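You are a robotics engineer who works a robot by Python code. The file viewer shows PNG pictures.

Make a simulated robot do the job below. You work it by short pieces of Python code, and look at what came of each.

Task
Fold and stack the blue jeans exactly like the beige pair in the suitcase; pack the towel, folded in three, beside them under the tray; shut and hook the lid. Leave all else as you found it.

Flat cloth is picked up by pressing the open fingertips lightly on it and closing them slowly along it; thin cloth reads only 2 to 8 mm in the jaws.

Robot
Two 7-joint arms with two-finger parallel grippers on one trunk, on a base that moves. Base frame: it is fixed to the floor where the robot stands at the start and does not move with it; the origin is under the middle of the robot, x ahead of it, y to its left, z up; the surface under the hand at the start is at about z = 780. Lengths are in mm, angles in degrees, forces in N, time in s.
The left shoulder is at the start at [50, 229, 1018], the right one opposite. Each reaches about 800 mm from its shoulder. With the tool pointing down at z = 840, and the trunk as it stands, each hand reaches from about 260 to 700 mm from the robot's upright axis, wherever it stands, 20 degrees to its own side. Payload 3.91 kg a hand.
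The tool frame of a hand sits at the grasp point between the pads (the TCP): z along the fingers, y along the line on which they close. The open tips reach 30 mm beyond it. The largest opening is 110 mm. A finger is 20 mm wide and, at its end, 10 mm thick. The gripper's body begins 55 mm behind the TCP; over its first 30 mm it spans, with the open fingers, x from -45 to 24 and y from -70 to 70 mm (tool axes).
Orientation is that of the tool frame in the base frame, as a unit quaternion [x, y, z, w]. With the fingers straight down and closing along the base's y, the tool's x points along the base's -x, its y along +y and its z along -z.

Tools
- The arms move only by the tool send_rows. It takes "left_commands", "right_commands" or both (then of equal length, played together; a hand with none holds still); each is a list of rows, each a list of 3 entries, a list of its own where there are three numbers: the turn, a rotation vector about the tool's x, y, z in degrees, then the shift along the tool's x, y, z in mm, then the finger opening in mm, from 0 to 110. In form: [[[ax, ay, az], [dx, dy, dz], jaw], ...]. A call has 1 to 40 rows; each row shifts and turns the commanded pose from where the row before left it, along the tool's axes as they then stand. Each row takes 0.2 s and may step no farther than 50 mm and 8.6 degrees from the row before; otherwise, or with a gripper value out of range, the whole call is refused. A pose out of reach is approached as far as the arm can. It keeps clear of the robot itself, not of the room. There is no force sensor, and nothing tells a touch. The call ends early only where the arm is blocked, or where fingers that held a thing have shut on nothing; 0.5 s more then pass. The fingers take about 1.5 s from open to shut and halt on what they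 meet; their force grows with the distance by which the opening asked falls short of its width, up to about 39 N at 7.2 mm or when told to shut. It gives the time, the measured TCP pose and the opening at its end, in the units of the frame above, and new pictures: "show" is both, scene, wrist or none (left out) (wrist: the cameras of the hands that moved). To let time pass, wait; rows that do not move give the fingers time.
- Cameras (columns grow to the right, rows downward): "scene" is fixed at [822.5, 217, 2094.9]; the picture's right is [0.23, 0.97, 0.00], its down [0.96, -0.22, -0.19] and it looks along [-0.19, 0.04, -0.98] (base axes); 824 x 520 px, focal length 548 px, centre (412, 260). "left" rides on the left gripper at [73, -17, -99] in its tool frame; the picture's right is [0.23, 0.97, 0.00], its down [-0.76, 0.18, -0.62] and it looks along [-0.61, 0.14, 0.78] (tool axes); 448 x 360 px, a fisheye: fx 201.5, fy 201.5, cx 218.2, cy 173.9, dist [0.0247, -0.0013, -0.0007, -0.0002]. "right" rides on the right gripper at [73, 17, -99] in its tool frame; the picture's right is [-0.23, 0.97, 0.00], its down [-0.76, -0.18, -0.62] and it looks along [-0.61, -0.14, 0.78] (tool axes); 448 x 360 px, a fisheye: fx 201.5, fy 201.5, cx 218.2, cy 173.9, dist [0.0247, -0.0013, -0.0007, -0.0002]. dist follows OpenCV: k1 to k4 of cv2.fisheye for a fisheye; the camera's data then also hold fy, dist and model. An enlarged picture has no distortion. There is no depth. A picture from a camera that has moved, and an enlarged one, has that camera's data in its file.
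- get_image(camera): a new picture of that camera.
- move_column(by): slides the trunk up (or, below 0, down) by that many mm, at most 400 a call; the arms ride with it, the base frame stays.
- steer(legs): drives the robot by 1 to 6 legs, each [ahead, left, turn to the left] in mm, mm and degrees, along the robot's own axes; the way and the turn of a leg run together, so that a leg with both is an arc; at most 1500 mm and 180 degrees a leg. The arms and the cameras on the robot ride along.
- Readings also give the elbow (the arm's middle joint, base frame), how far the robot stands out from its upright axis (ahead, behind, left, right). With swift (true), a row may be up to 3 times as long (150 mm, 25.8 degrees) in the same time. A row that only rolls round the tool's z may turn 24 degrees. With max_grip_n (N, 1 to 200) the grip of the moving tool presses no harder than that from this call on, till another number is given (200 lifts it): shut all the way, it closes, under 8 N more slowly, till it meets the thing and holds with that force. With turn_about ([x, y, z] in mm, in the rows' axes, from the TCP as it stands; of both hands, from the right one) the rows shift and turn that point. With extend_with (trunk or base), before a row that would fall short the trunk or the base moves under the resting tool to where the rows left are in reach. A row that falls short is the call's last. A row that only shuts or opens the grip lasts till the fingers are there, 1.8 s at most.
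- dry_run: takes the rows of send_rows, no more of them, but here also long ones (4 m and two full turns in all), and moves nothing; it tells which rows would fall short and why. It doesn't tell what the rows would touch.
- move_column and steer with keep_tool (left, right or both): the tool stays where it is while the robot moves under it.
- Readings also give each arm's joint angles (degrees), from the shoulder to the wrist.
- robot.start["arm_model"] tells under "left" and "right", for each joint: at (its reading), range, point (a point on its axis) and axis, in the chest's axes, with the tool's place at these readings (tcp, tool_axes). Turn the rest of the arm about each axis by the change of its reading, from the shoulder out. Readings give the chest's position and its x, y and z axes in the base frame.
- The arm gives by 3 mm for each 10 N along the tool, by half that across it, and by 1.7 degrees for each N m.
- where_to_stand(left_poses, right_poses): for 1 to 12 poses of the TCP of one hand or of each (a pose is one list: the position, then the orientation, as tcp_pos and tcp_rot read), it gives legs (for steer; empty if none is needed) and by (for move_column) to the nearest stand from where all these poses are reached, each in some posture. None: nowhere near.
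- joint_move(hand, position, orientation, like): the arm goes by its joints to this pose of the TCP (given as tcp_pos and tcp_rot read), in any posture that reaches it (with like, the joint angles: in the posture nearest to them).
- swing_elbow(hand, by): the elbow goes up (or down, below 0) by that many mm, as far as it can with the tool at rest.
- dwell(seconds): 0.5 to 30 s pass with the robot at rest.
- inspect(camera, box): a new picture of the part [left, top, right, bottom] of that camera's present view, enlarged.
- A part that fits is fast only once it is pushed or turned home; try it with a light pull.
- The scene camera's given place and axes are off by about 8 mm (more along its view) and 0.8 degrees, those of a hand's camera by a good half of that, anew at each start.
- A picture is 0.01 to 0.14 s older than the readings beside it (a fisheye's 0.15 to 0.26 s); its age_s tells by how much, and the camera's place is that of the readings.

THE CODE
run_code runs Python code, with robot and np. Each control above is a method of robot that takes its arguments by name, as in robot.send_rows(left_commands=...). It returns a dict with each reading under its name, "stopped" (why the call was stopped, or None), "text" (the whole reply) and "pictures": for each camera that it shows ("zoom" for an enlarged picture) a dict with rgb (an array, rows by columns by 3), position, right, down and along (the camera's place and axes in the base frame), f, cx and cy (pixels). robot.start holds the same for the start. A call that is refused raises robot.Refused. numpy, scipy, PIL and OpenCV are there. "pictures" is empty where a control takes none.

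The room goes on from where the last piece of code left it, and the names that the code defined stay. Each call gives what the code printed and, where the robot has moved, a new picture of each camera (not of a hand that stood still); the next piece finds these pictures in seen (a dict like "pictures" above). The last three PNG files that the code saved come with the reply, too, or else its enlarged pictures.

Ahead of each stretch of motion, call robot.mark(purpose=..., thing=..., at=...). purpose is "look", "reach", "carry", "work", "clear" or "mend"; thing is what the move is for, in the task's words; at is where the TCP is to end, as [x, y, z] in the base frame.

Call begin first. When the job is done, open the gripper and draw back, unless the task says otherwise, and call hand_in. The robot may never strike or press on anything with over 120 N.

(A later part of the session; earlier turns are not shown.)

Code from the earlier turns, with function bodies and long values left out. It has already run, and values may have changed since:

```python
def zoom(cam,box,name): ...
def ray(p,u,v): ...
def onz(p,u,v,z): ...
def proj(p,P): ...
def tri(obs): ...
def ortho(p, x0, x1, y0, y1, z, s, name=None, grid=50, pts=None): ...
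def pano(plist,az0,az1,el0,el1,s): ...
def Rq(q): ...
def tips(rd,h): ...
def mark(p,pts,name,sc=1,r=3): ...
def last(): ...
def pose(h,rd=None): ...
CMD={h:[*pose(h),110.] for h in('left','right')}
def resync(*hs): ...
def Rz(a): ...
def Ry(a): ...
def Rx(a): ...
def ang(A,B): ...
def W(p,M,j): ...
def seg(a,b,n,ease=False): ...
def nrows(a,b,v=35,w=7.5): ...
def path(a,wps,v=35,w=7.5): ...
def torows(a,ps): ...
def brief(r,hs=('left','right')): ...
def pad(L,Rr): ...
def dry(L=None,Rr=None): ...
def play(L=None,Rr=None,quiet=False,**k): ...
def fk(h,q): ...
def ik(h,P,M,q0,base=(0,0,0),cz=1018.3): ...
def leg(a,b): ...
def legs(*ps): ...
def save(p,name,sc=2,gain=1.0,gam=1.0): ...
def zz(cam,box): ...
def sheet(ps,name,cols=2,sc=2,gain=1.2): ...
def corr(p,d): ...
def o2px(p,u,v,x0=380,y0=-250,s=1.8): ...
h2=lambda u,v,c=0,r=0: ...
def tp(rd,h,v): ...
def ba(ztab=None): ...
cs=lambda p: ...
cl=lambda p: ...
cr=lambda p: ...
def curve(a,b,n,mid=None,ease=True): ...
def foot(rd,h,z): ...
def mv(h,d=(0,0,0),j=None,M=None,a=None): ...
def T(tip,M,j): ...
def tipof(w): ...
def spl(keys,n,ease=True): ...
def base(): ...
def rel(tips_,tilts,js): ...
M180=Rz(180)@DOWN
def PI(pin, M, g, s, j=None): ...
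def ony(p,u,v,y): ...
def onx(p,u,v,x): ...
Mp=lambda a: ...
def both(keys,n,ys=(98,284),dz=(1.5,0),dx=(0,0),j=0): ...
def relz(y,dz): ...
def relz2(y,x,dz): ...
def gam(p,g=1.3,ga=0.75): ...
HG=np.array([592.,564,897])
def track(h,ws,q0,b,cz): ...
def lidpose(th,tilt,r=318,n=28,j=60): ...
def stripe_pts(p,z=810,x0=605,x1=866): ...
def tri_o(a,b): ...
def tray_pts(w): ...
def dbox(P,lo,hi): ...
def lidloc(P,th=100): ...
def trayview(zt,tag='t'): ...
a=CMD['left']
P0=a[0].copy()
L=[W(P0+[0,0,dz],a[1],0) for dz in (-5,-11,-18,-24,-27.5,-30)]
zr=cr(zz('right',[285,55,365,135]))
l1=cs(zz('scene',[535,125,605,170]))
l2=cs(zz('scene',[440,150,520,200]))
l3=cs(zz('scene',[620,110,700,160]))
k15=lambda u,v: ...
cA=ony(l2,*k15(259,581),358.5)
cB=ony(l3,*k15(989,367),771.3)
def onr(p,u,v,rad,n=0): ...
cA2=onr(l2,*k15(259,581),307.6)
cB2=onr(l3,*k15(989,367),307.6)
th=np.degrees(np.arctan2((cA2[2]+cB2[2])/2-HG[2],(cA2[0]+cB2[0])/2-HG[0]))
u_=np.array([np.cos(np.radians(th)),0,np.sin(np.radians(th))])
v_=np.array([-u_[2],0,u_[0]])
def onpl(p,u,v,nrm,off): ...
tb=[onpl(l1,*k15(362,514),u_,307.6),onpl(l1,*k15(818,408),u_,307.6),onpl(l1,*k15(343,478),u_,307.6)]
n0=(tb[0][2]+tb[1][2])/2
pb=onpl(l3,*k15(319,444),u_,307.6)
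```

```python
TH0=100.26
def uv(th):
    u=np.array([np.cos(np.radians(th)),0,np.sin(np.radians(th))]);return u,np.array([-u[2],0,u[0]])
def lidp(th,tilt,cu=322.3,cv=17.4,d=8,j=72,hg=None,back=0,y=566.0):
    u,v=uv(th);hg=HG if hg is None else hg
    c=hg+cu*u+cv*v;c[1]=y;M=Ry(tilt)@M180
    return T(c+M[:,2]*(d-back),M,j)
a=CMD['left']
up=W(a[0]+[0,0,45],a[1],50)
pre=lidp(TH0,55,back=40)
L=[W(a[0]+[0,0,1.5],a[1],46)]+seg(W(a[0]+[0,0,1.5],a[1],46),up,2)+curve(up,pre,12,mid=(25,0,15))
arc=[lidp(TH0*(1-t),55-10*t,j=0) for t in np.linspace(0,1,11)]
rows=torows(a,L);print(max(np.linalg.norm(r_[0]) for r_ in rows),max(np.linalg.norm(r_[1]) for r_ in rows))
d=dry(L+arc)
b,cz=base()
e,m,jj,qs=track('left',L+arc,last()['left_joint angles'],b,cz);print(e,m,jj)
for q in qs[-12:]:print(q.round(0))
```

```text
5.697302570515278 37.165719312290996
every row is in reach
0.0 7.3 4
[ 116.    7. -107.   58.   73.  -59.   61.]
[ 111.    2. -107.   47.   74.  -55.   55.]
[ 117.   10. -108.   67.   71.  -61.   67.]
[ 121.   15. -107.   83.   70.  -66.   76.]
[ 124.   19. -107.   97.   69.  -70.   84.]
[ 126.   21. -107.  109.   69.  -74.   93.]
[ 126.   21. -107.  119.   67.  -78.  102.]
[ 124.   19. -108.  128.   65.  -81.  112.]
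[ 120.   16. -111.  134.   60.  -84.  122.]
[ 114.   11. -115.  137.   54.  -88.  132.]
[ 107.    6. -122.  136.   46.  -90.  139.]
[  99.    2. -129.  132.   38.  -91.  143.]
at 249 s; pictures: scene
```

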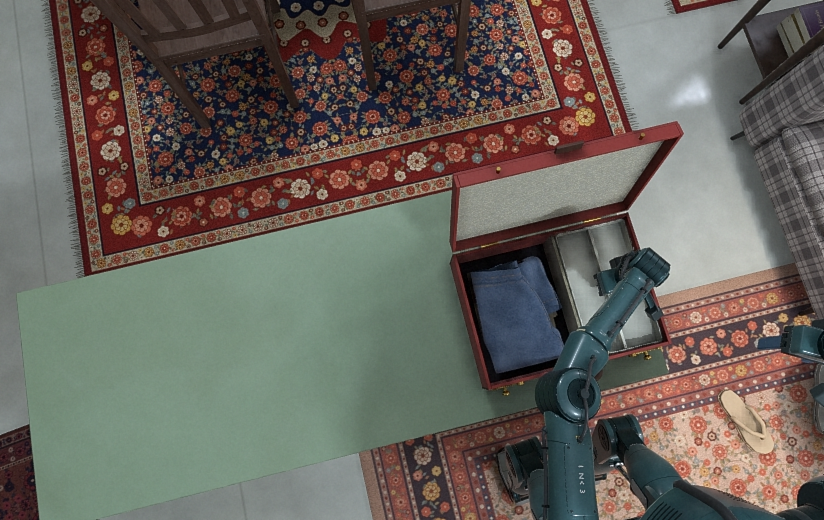

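```python
robot.mark(purpose='clear',thing='tray',at=up[0].round().tolist())
r=play([mv('left',j=46)]+seg(mv('left',j=46),up,2),quiet=True)
robot.mark(purpose='reach',thing='lid tab',at=lidp(TH0,55)[0].round().tolist())
r=play(curve(up,pre,12,mid=(25,0,15)))
zl=cl(zz('left',[140,70,310,240]));save(zl,'zl.png',2,1.1)
l1b=cs(zz('scene',[525,115,625,185]));save(l1b,'l1.png',1.5,1.3,0.8)
t2=cs(zz('scene',[440,205,690,400]));save(t2,'t2.png',1.5,1.2,0.9)
```

```text
t 253.6 stopped None base [1268.0, 599.8, -180.0] chest [1266.8, 601.1, 1202.9]
left [ 568.9  566.1 1247.2] err [0.6 0.1 0.6] aerr 0.5 jaw 72.2 elb [937.1, 353.0, 1335.3] q [116.4, 7.0, -107.9, 58.9, 74.2, -58.1, 60.8]
at 254 s; pictures: scene, left, zl.png, l1.png, t2.png
```

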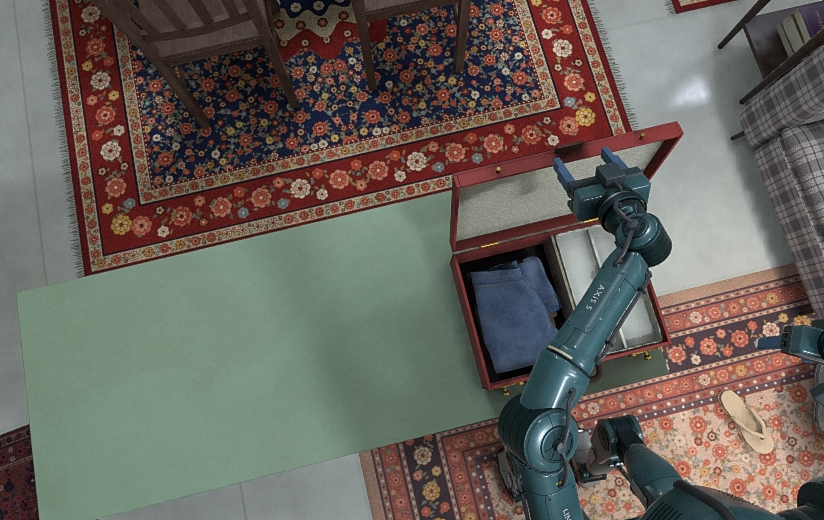

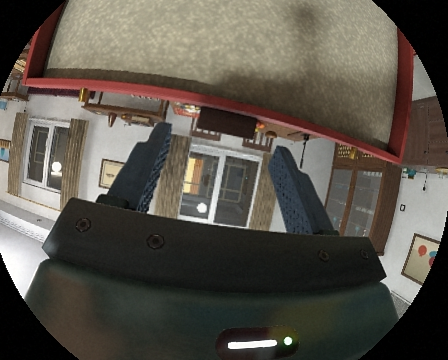

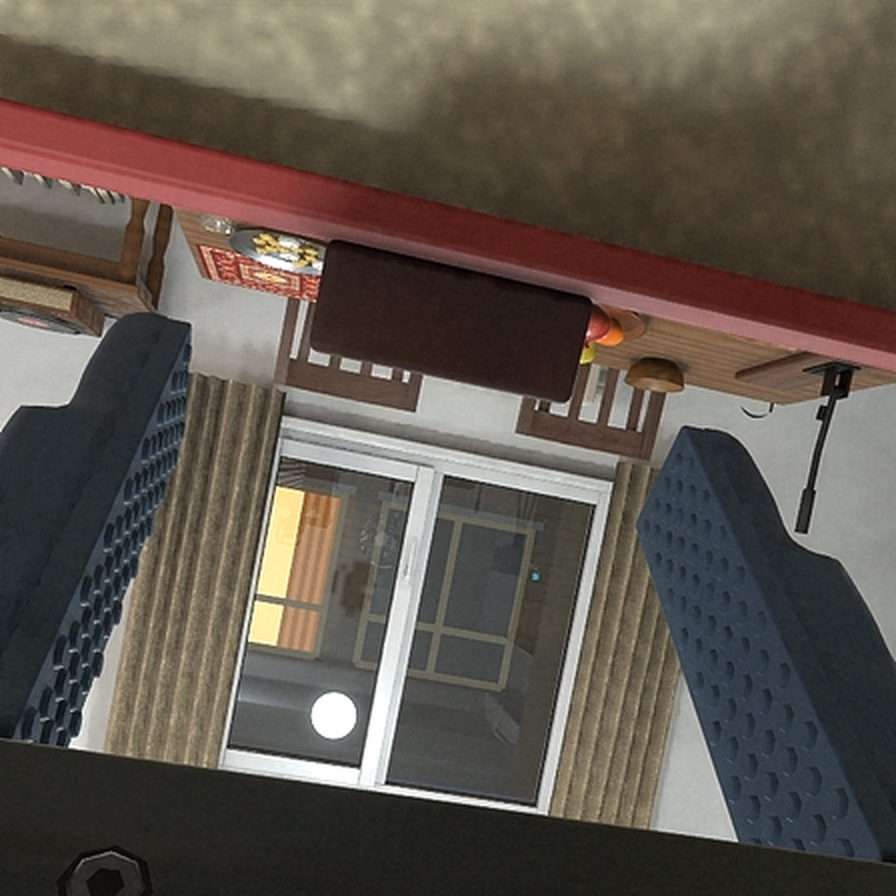

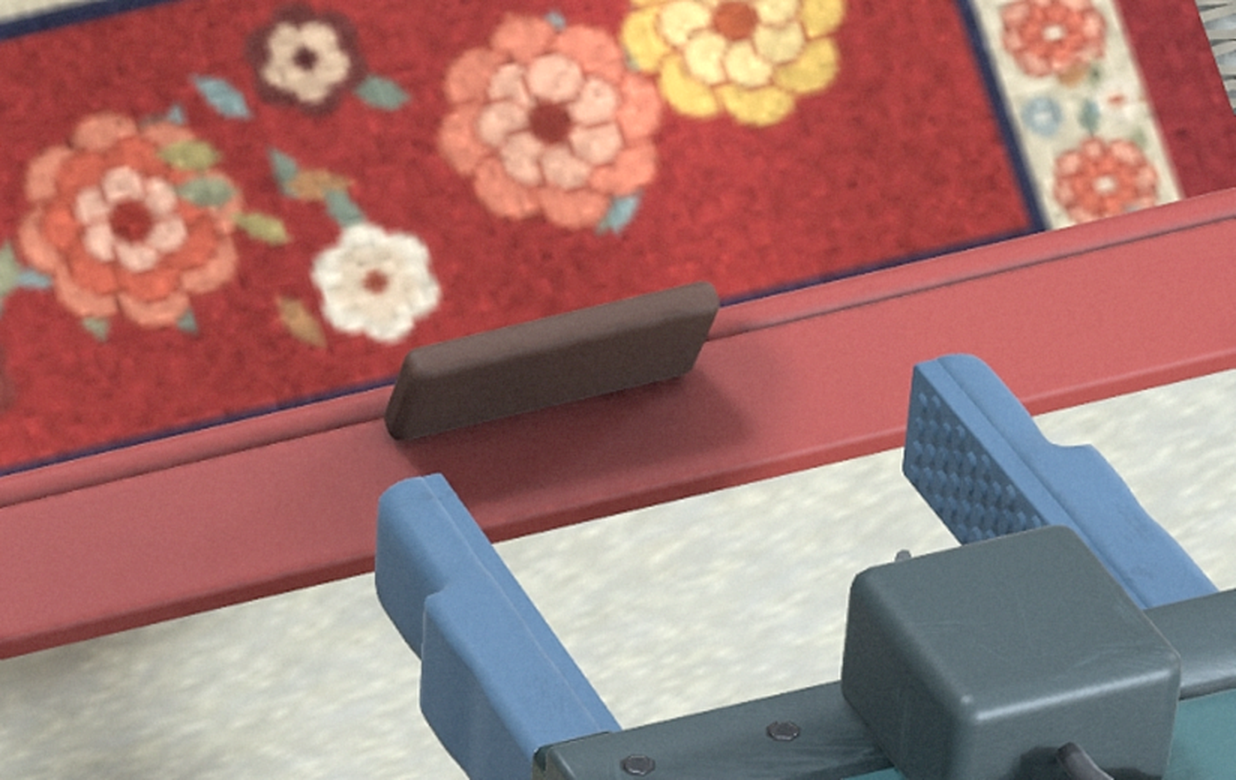

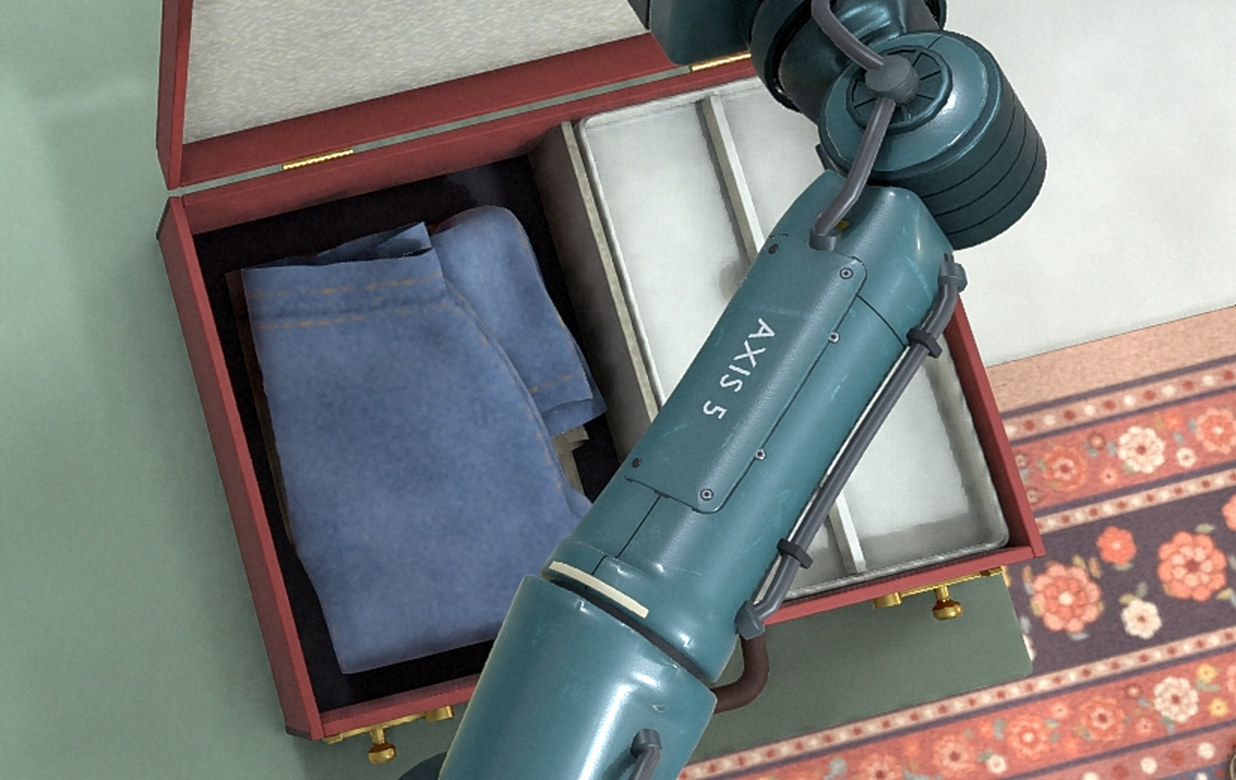

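```python
P,M=pose('left');g=72.2
exp={'+Y low':P+M@[10,-g/2,30],'+Y up':P+M@[-10,-g/2,30],'-Y low':P+M@[10,g/2,30],'-Y up':P+M@[-10,g/2,30]}
for k,v in exp.items(): print(k,v.round(1),'left px',(proj(zl,v)*2+.5).round(0),'scene px',(proj(l1b,v)*1.5+.25).round(0))
print('+Y low',tri([(zl,*h2(191,324)),(l1b,*k15(903,468))]))
print('-Y up',tri([(zl,*h2(638,524)),(l1b,*k15(442,474))]))
print('tab +Y top',tri([(zl,*h2(309,348)),(l1b,*k15(720,306))]))
print('tab -Y top',tri([(zl,*h2(573,403)),(l1b,*k15(414,373))]))
print('tab +Y base',tri([(zl,*h2(328,239)),(l1b,*k15(694,374))]))
print('tab -Y base',tri([(zl,*h2(592,297)),(l1b,*k15(400,441))]))
u,v=uv(TH0)
for cu,y in ((326.5,590.8),(326.5,542),(307.6,590.8),(307.6,542)):
    Q=HG+cu*u+17.8*v;Q[1]=y;print(Q.round(1),(proj(zl,Q)*2+.5).round(0),(proj(l1b,Q)*1.5).round(0))
```

```text
+Y low [ 550.4  602.4 1221.9] left px [210. 305.] scene px [875. 473.]
+Y up [ 538.9  602.4 1238.2] left px [198. 422.] scene px [887. 362.]
-Y low [ 549.9  530.2 1221.6] left px [672. 404.] scene px [419. 580.]
-Y up [ 538.4  530.2 1237.9] left px [625. 505.] scene px [424. 470.]
+Y low (array([ 551.75150336,  604.7370661 , 1225.49477888]), [0.4, 0.4])
-Y up (array([ 541.41415432,  529.91607428, 1241.33365899]), [1.4, 1.4])
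tab +Y top (array([ 518.18983371,  588.11552199, 1220.09693249]), [0.3, 0.3])
tab -Y top (array([ 517.86791349,  538.31170367, 1220.31493543]), [1.4, 1.4])
tab +Y base (array([ 521.70595658,  588.48415412, 1201.22878241]), [0.6, 0.6])
tab -Y base (array([ 521.76569324,  539.86580343, 1201.29535294]), [1.5, 1.5])
[ 516.3  590.8 1215.1] [298. 320.] [721. 305.]
[ 516.3  542.  1215.1] [551. 375.] [418. 377.]
[ 519.7  590.8 1196.5] [317. 214.] [691. 372.]
[ 519.7  542.  1196.5] [575. 274.] [394. 443.]
at 254 s; pictures: none, as the robot has not moved
```

```python
HG1=HG+[-0.3,0,1.4];YT=562.8
a=CMD['left'];gp=lidp(TH0,55,hg=HG1,y=YT,j=66)
robot.mark(purpose='reach',thing='lid tab',at=gp[0].round().tolist())
r=play(seg(a,gp,4,True),quiet=True)
r=play([mv('left',j=0)],max_grip_n=12)
zl=cl(zz('left',[140,70,310,240]));save(zl,'zl.png',2,1.1)
l1b=cs(zz('scene',[525,115,625,185]));save(l1b,'l1.png',1.5,1.3,0.8)
```

```text
t 256.4 stopped None base [1268.0, 599.8, -180.0] chest [1266.7, 600.9, 1202.9]
left [ 535.6  562.7 1225.8] err [ 0.4 -0.1  0.7] aerr 0.4 jaw 49.9 elb [925.9, 376.1, 1310.1] q [111.2, 2.7, -107.2, 47.2, 74.3, -54.8, 54.3]
at 256 s; pictures: scene, left, zl.png, l1.png
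```

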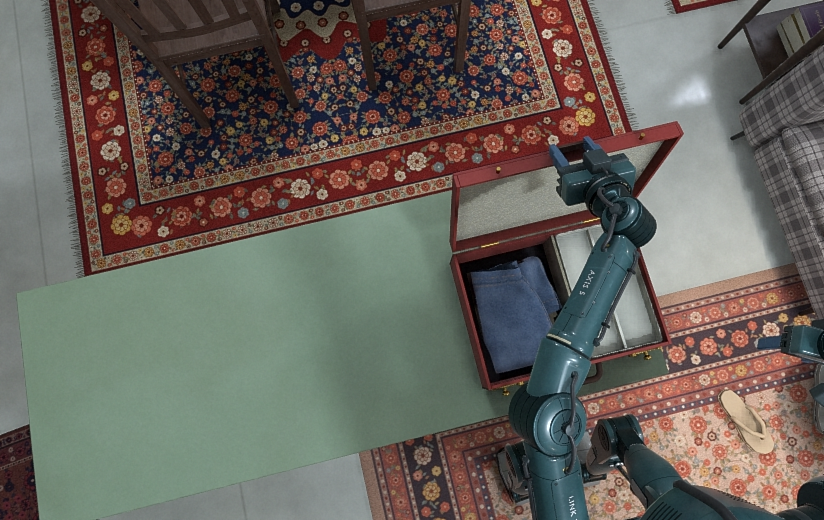

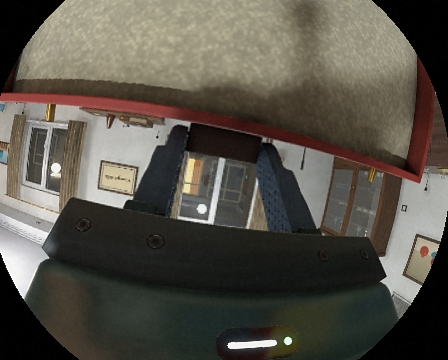

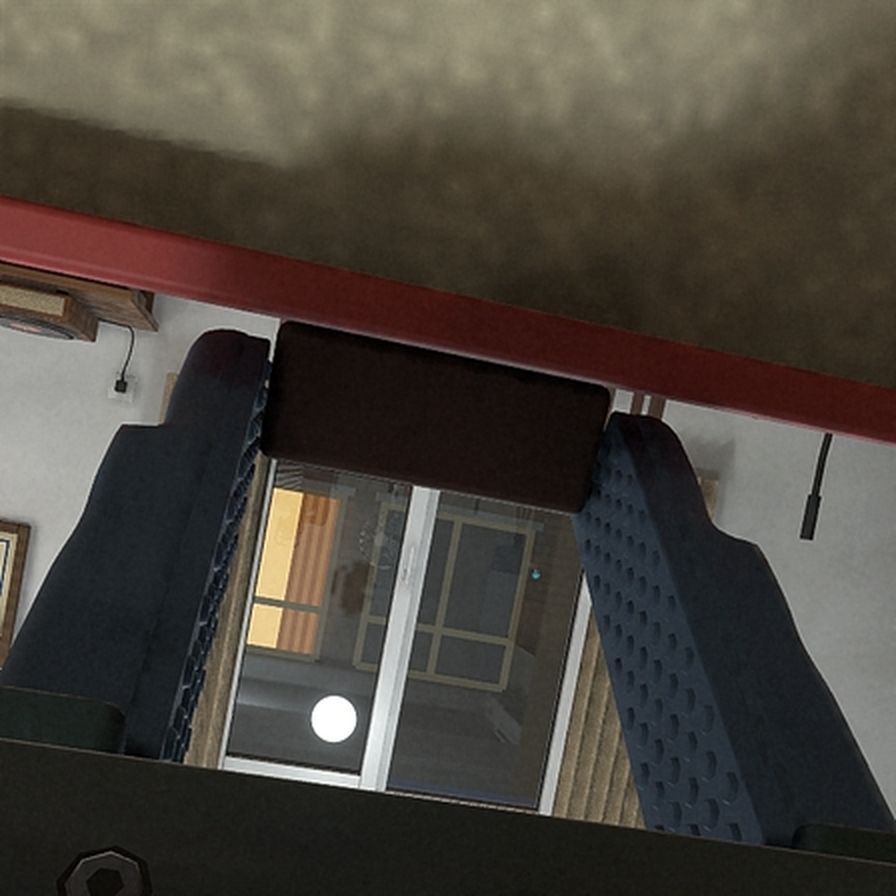

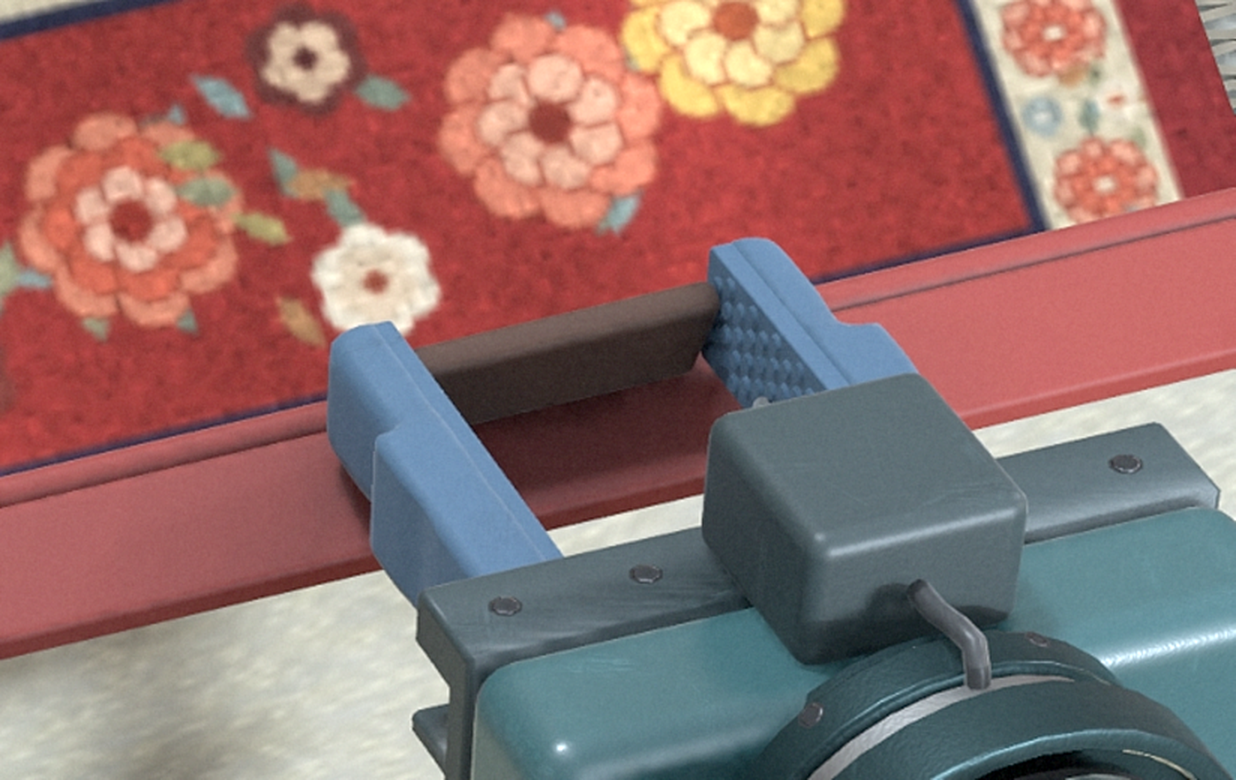

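```python
def arcp(th,hg=None,cu=321.3,cv=17.4,y=None,j=0):
    return lidp(th,45+10*th/TH0,cu=cu,cv=cv,hg=HG1 if hg is None else hg,y=YT if y is None else y,j=j)
robot.mark(purpose='work',thing='lid',at=arcp(0)[0].round().tolist())
ths=spl([[TH0],[62]],11)[:,0]
r=play([arcp(t) for t in ths])
def lidview(th):
    zl=cl(zz('left',[160,80,290,210]))
    u,v=uv(th);c=HG+320*u+20*v;sc=cs(robot.get_image(camera='scene')['pictures']['scene']);q=proj(sc,c)
    zs=cs(zz('scene',[int(q[0]-55),int(q[1]-40),int(q[0]+55),int(q[1]+30)]))
    save(zl,'zl.png',2,1.3,0.8);save(zs,'l1.png',1.5,1.3,0.8);return zl,zs
zl,zs=lidview(62)
```

```text
t 259.1 stopped None base [1268.0, 599.8, -180.0] chest [1266.8, 601.0, 1202.1]
left [ 744.6  562.1 1204.2] err [ 0.3 -0.7  0.2] aerr 0.3 jaw 49.9 elb [981.1, 281.9, 1383.0] q [128.7, 20.3, -110.2, 107.0, 70.5, -70.8, 91.9]
at 259 s; pictures: scene, left, zl.png, l1.png
```

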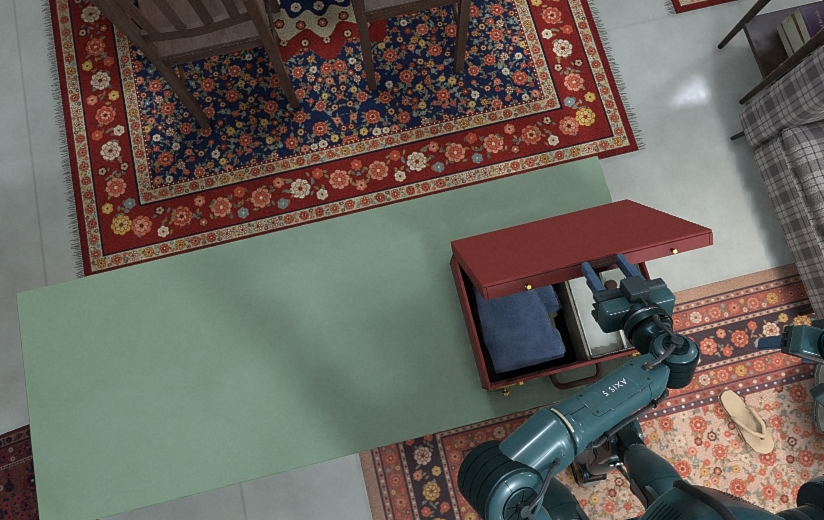

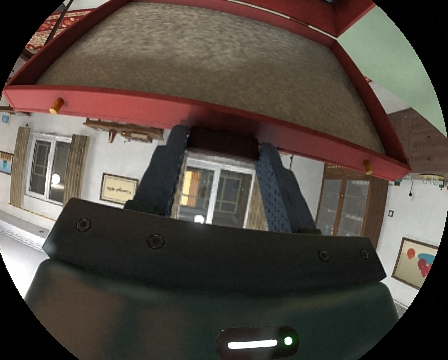

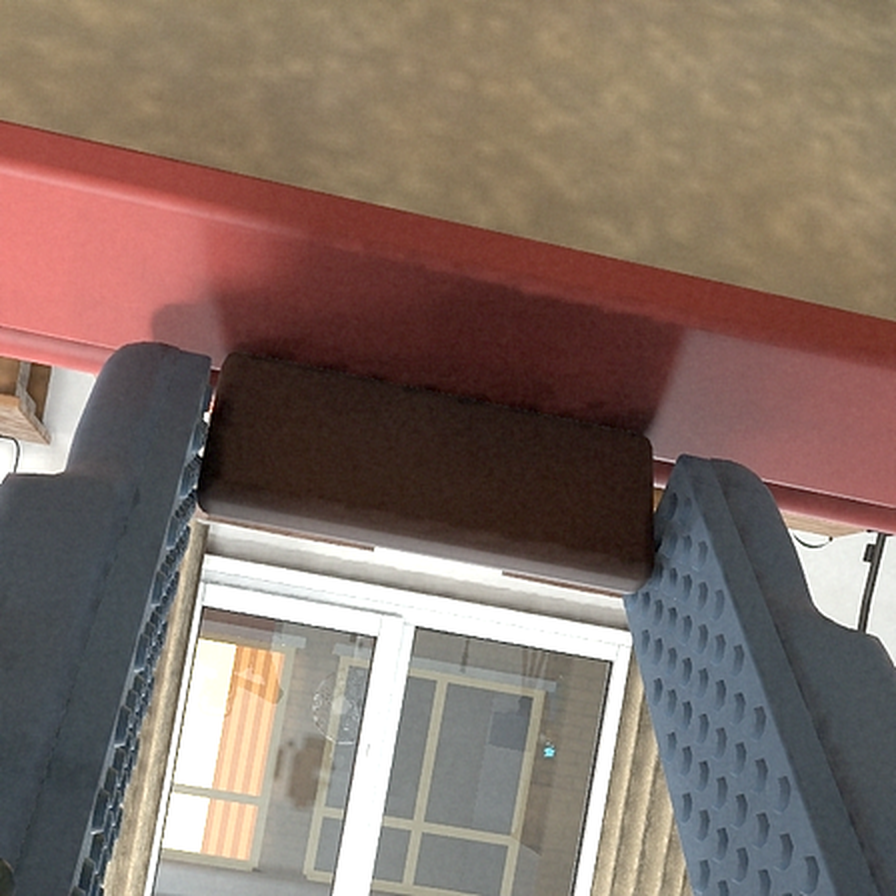

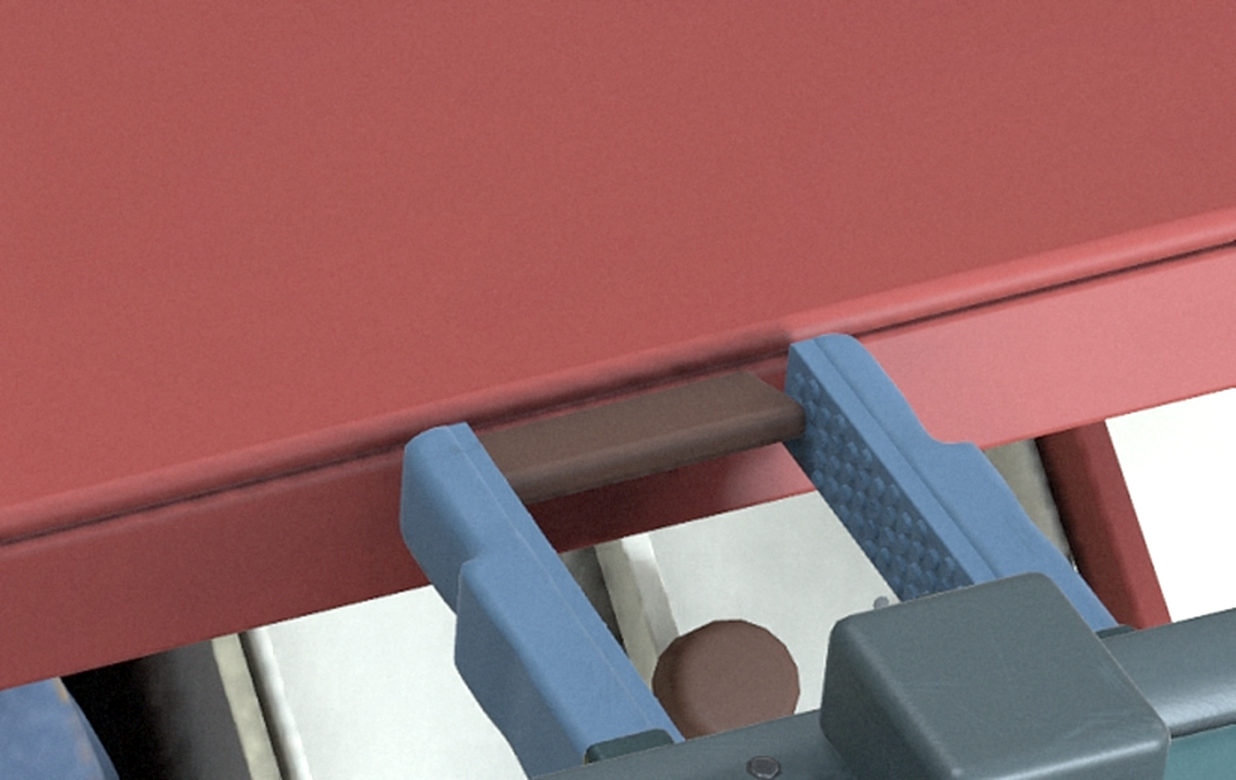

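```python
def intool(p,u,v,yt,h='left'):
    P,M=pose(h);o,d=ray(p,u,v);o=M.T@(o-P);d=M.T@d
    return (o+d*(yt-o[1])/d[1])[[0,2]].round(1)
print('left cam: pad corner',intool(zl,*h2(678,456),25.5),'tab outer',intool(zl,*h2(655,575),25),'tab base',intool(zl,*h2(653,432),25))
# both cameras
def tt(a,b):
    X,e=tri([(zl,*h2(*a)),(zs,*k15(*b))]);P,M=pose('left');return (M.T@(X-P)).round(1),e
print('+Y pad up corner / tab corner by scene plane:',intool(zs,*k15(790,346),-26),intool(zs,*k15(806,408),-26),intool(zs,*k15(803,437),-26),intool(zs,*k15(748,370),-26))
print('tab +Y outer low',tt((197,510),(803,437)))
P,M=pose('left');u,v=uv(62)
for cu,cv in((326.5,17.8),(326.5,23),(307.6,17.8),(307.6,23)): print(cu,cv,(M.T@(HG1+cu*u+cv*v-P))[[0,2]].round(1))
```

```text
left cam: pad corner [ 8.4 25.3] tab outer [-1.7 16.1] tab base [ 6. 35.]
+Y pad up corner / tab corner by scene plane: [-15.6  22.9] [-8.5 16.4] [-2.8 16.3] [-1.8 33.9]
tab +Y outer low (array([ -4. , -25.3,  15.1]), [0.0, 0.0])
326.5 17.8 [-2.4 17.7]
326.5 23 [-7.2 19.8]
307.6 17.8 [ 5.1 35. ]
307.6 23 [ 0.3 37.1]
at 259 s; pictures: none, as the robot has not moved
```

```python
ths=spl([[62,321.3],[22,317.5]],12)
r=play([arcp(t,cu=c,y=562.6) for t,c in ths])
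zl,zs=lidview(22)
zr=cr(zz('right',[290,0,448,158]));save(zr,'zr.png',2,1.2)
```

```text
t 262.0 stopped None base [1267.9, 599.8, -180.0] chest [1267.1, 601.2, 1201.9]
left [ 898.4  561.8 1049.1] err [ 2.7 -0.8  0.7] aerr 0.1 jaw 49.9 elb [943.1, 327.8, 1342.0] q [118.8, 11.3, -116.5, 136.7, 55.8, -84.1, 131.5]
at 262 s; pictures: scene, left, zl.png, l1.png, zr.png
```

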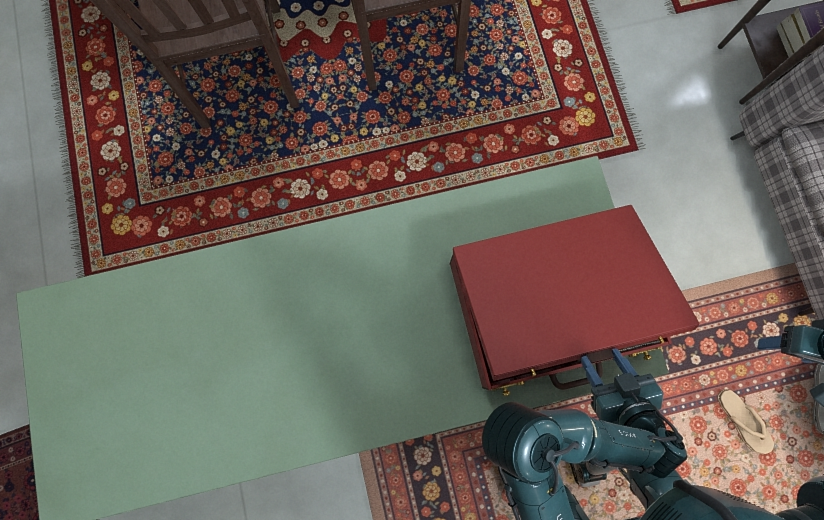

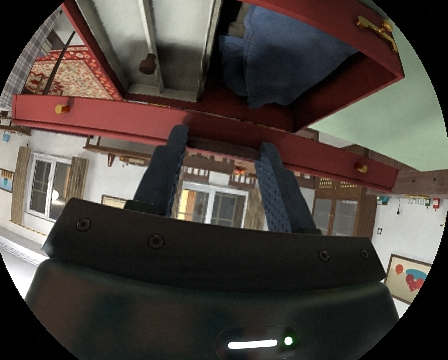

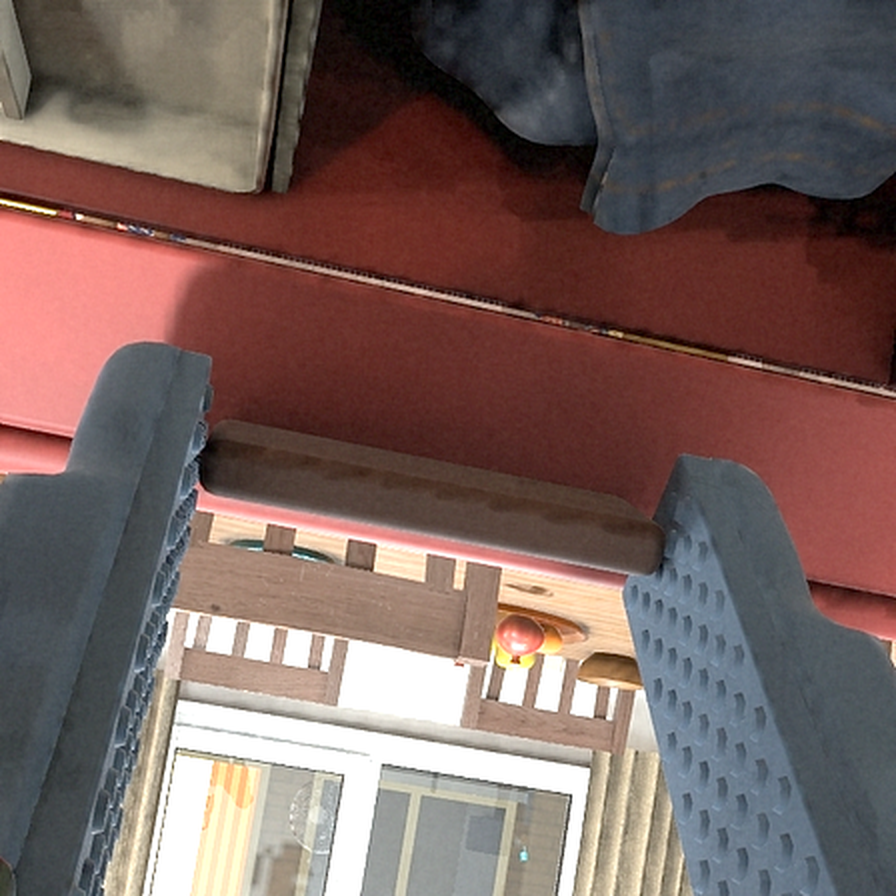

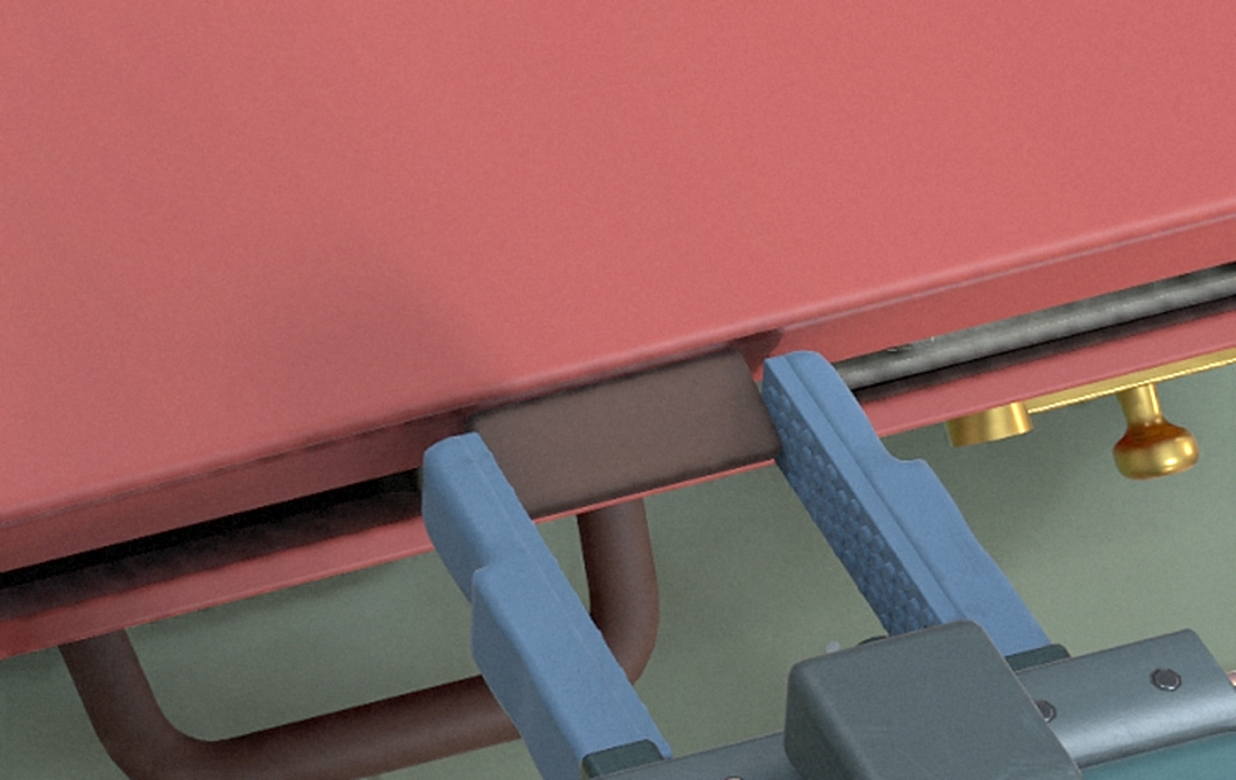

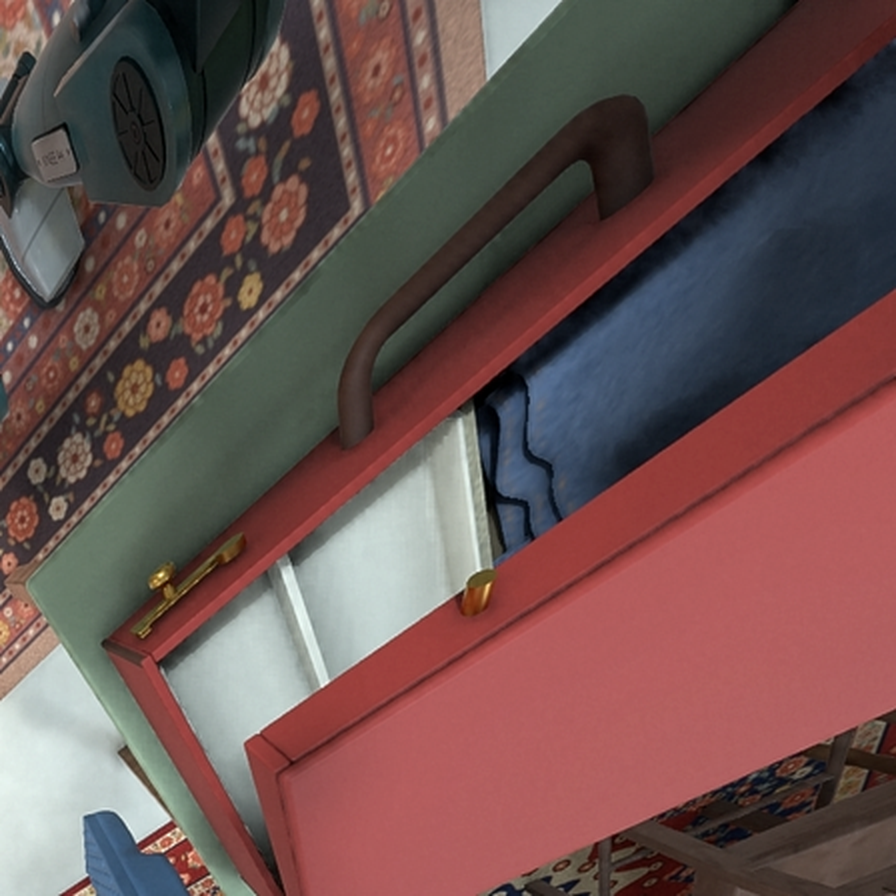

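```python
print('left cam: pad corner',intool(zl,*h2(678,456),25.5),'tab outer mid',intool(zl,*h2(664,545),25))
P,M=pose('left');u,v=uv(22)
for cu,cv in((326.5,20.4),(307.6,17.8)): print(cu,cv,(M.T@(HG1+cu*u+cv*v-P))[[0,2]].round(1))
s2=cs(zz('scene',[625,295,715,365]));save(s2,'s2.png',1.5,1.2,0.9)
# pin tip from right cam on plane y=695.5
Q=ony(zr,*h2(480,579),694);print(Q, np.degrees(np.arctan2(Q[2]-897,Q[0]-592))-np.degrees(np.arctan2(10.2,319.3)),np.hypot(Q[2]-897,Q[0]-592))
o,d=ray(zr,*h2(480,579));ts=np.linspace(50,500,4501);PP=o+ts[:,None]*d;rr=np.hypot(PP[:,0]-591,PP[:,2]-897);Q=PP[np.nonzero(rr<319.5)[0][0]];print(Q,np.degrees(np.arctan2(Q[2]-897,Q[0]-591))-1.83)
```

```text
left cam: pad corner [ 8.6 25.5] tab outer mid [ 1.8 17.4]
326.5 20.4 [-0.9 15. ]
307.6 17.8 [-5.2 33.5]
[ 882.10767178  694.         1025.98378895] 22.14056283005508 317.4890219172766
[ 882.78823585  694.74338583 1027.08837515] 22.198816455338545
at 262 s; pictures: s2.png
```

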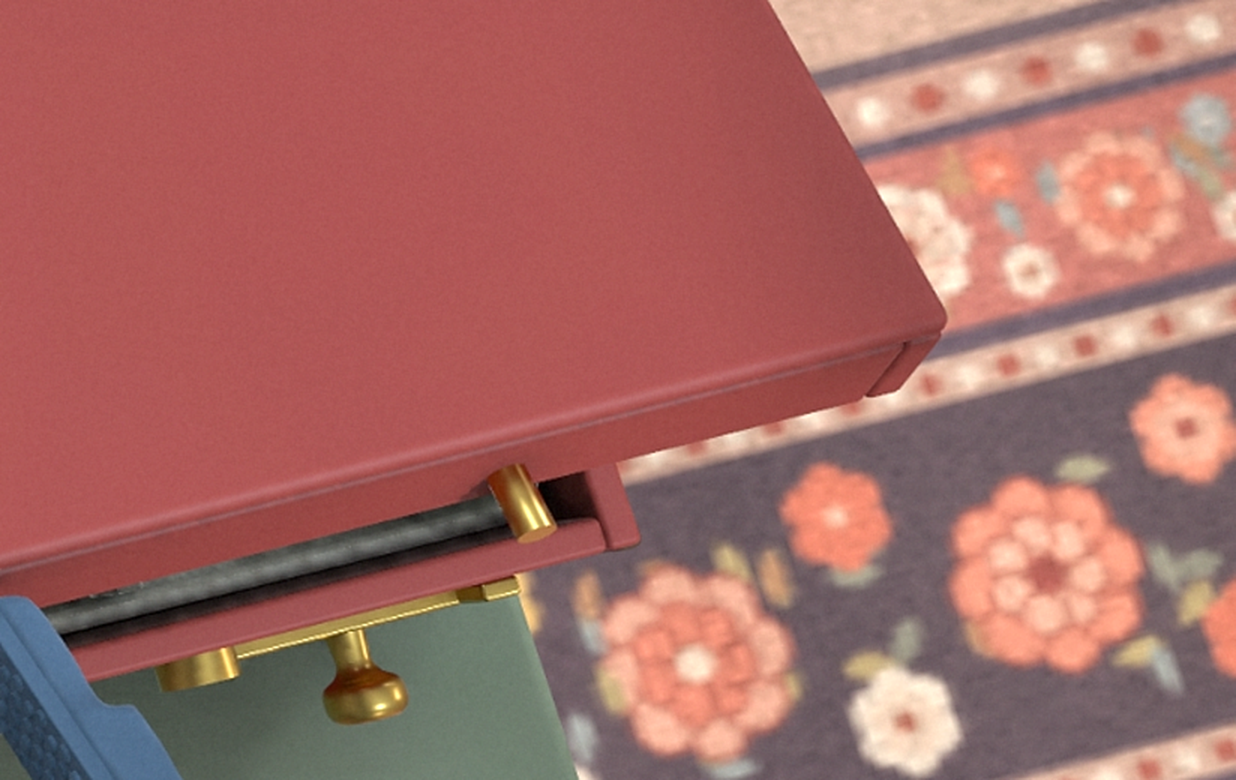

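```python
ths=[20.5,18,15,12,9,6.3,4,2.2,0.9,0.1,-0.4]
L=[arcp(t,cu=319.3 if t<19 else 318.5,y=562.2) for t in ths]
d=dry(L)
if 'every row is in reach' in d['text']:
    r=play(L)
    zl=cl(zz('left',[160,80,290,210]));save(zl,'zl.png',2,1.3,0.8)
    zr=cr(zz('right',[285,25,365,105]));save(zr,'zr.png',2,1.2)
    pl=cl(robot.get_image(camera='left')['pictures']['left']);save(pl,'pl.png',3,1.2)
```

```text
every row is in reach
t 264.5 stopped None base [1268.0, 599.8, -180.0] chest [1267.6, 601.0, 1201.6]
left [926.6 561.8 932.2] err [-0.1 -0.4  3.1] aerr 0.5 jaw 49.9 elb [908.9, 371.9, 1240.9] q [99.7, 2.8, -129.1, 132.8, 37.8, -90.3, 142.9]
at 265 s; pictures: scene, left, zl.png, zr.png, pl.png
```

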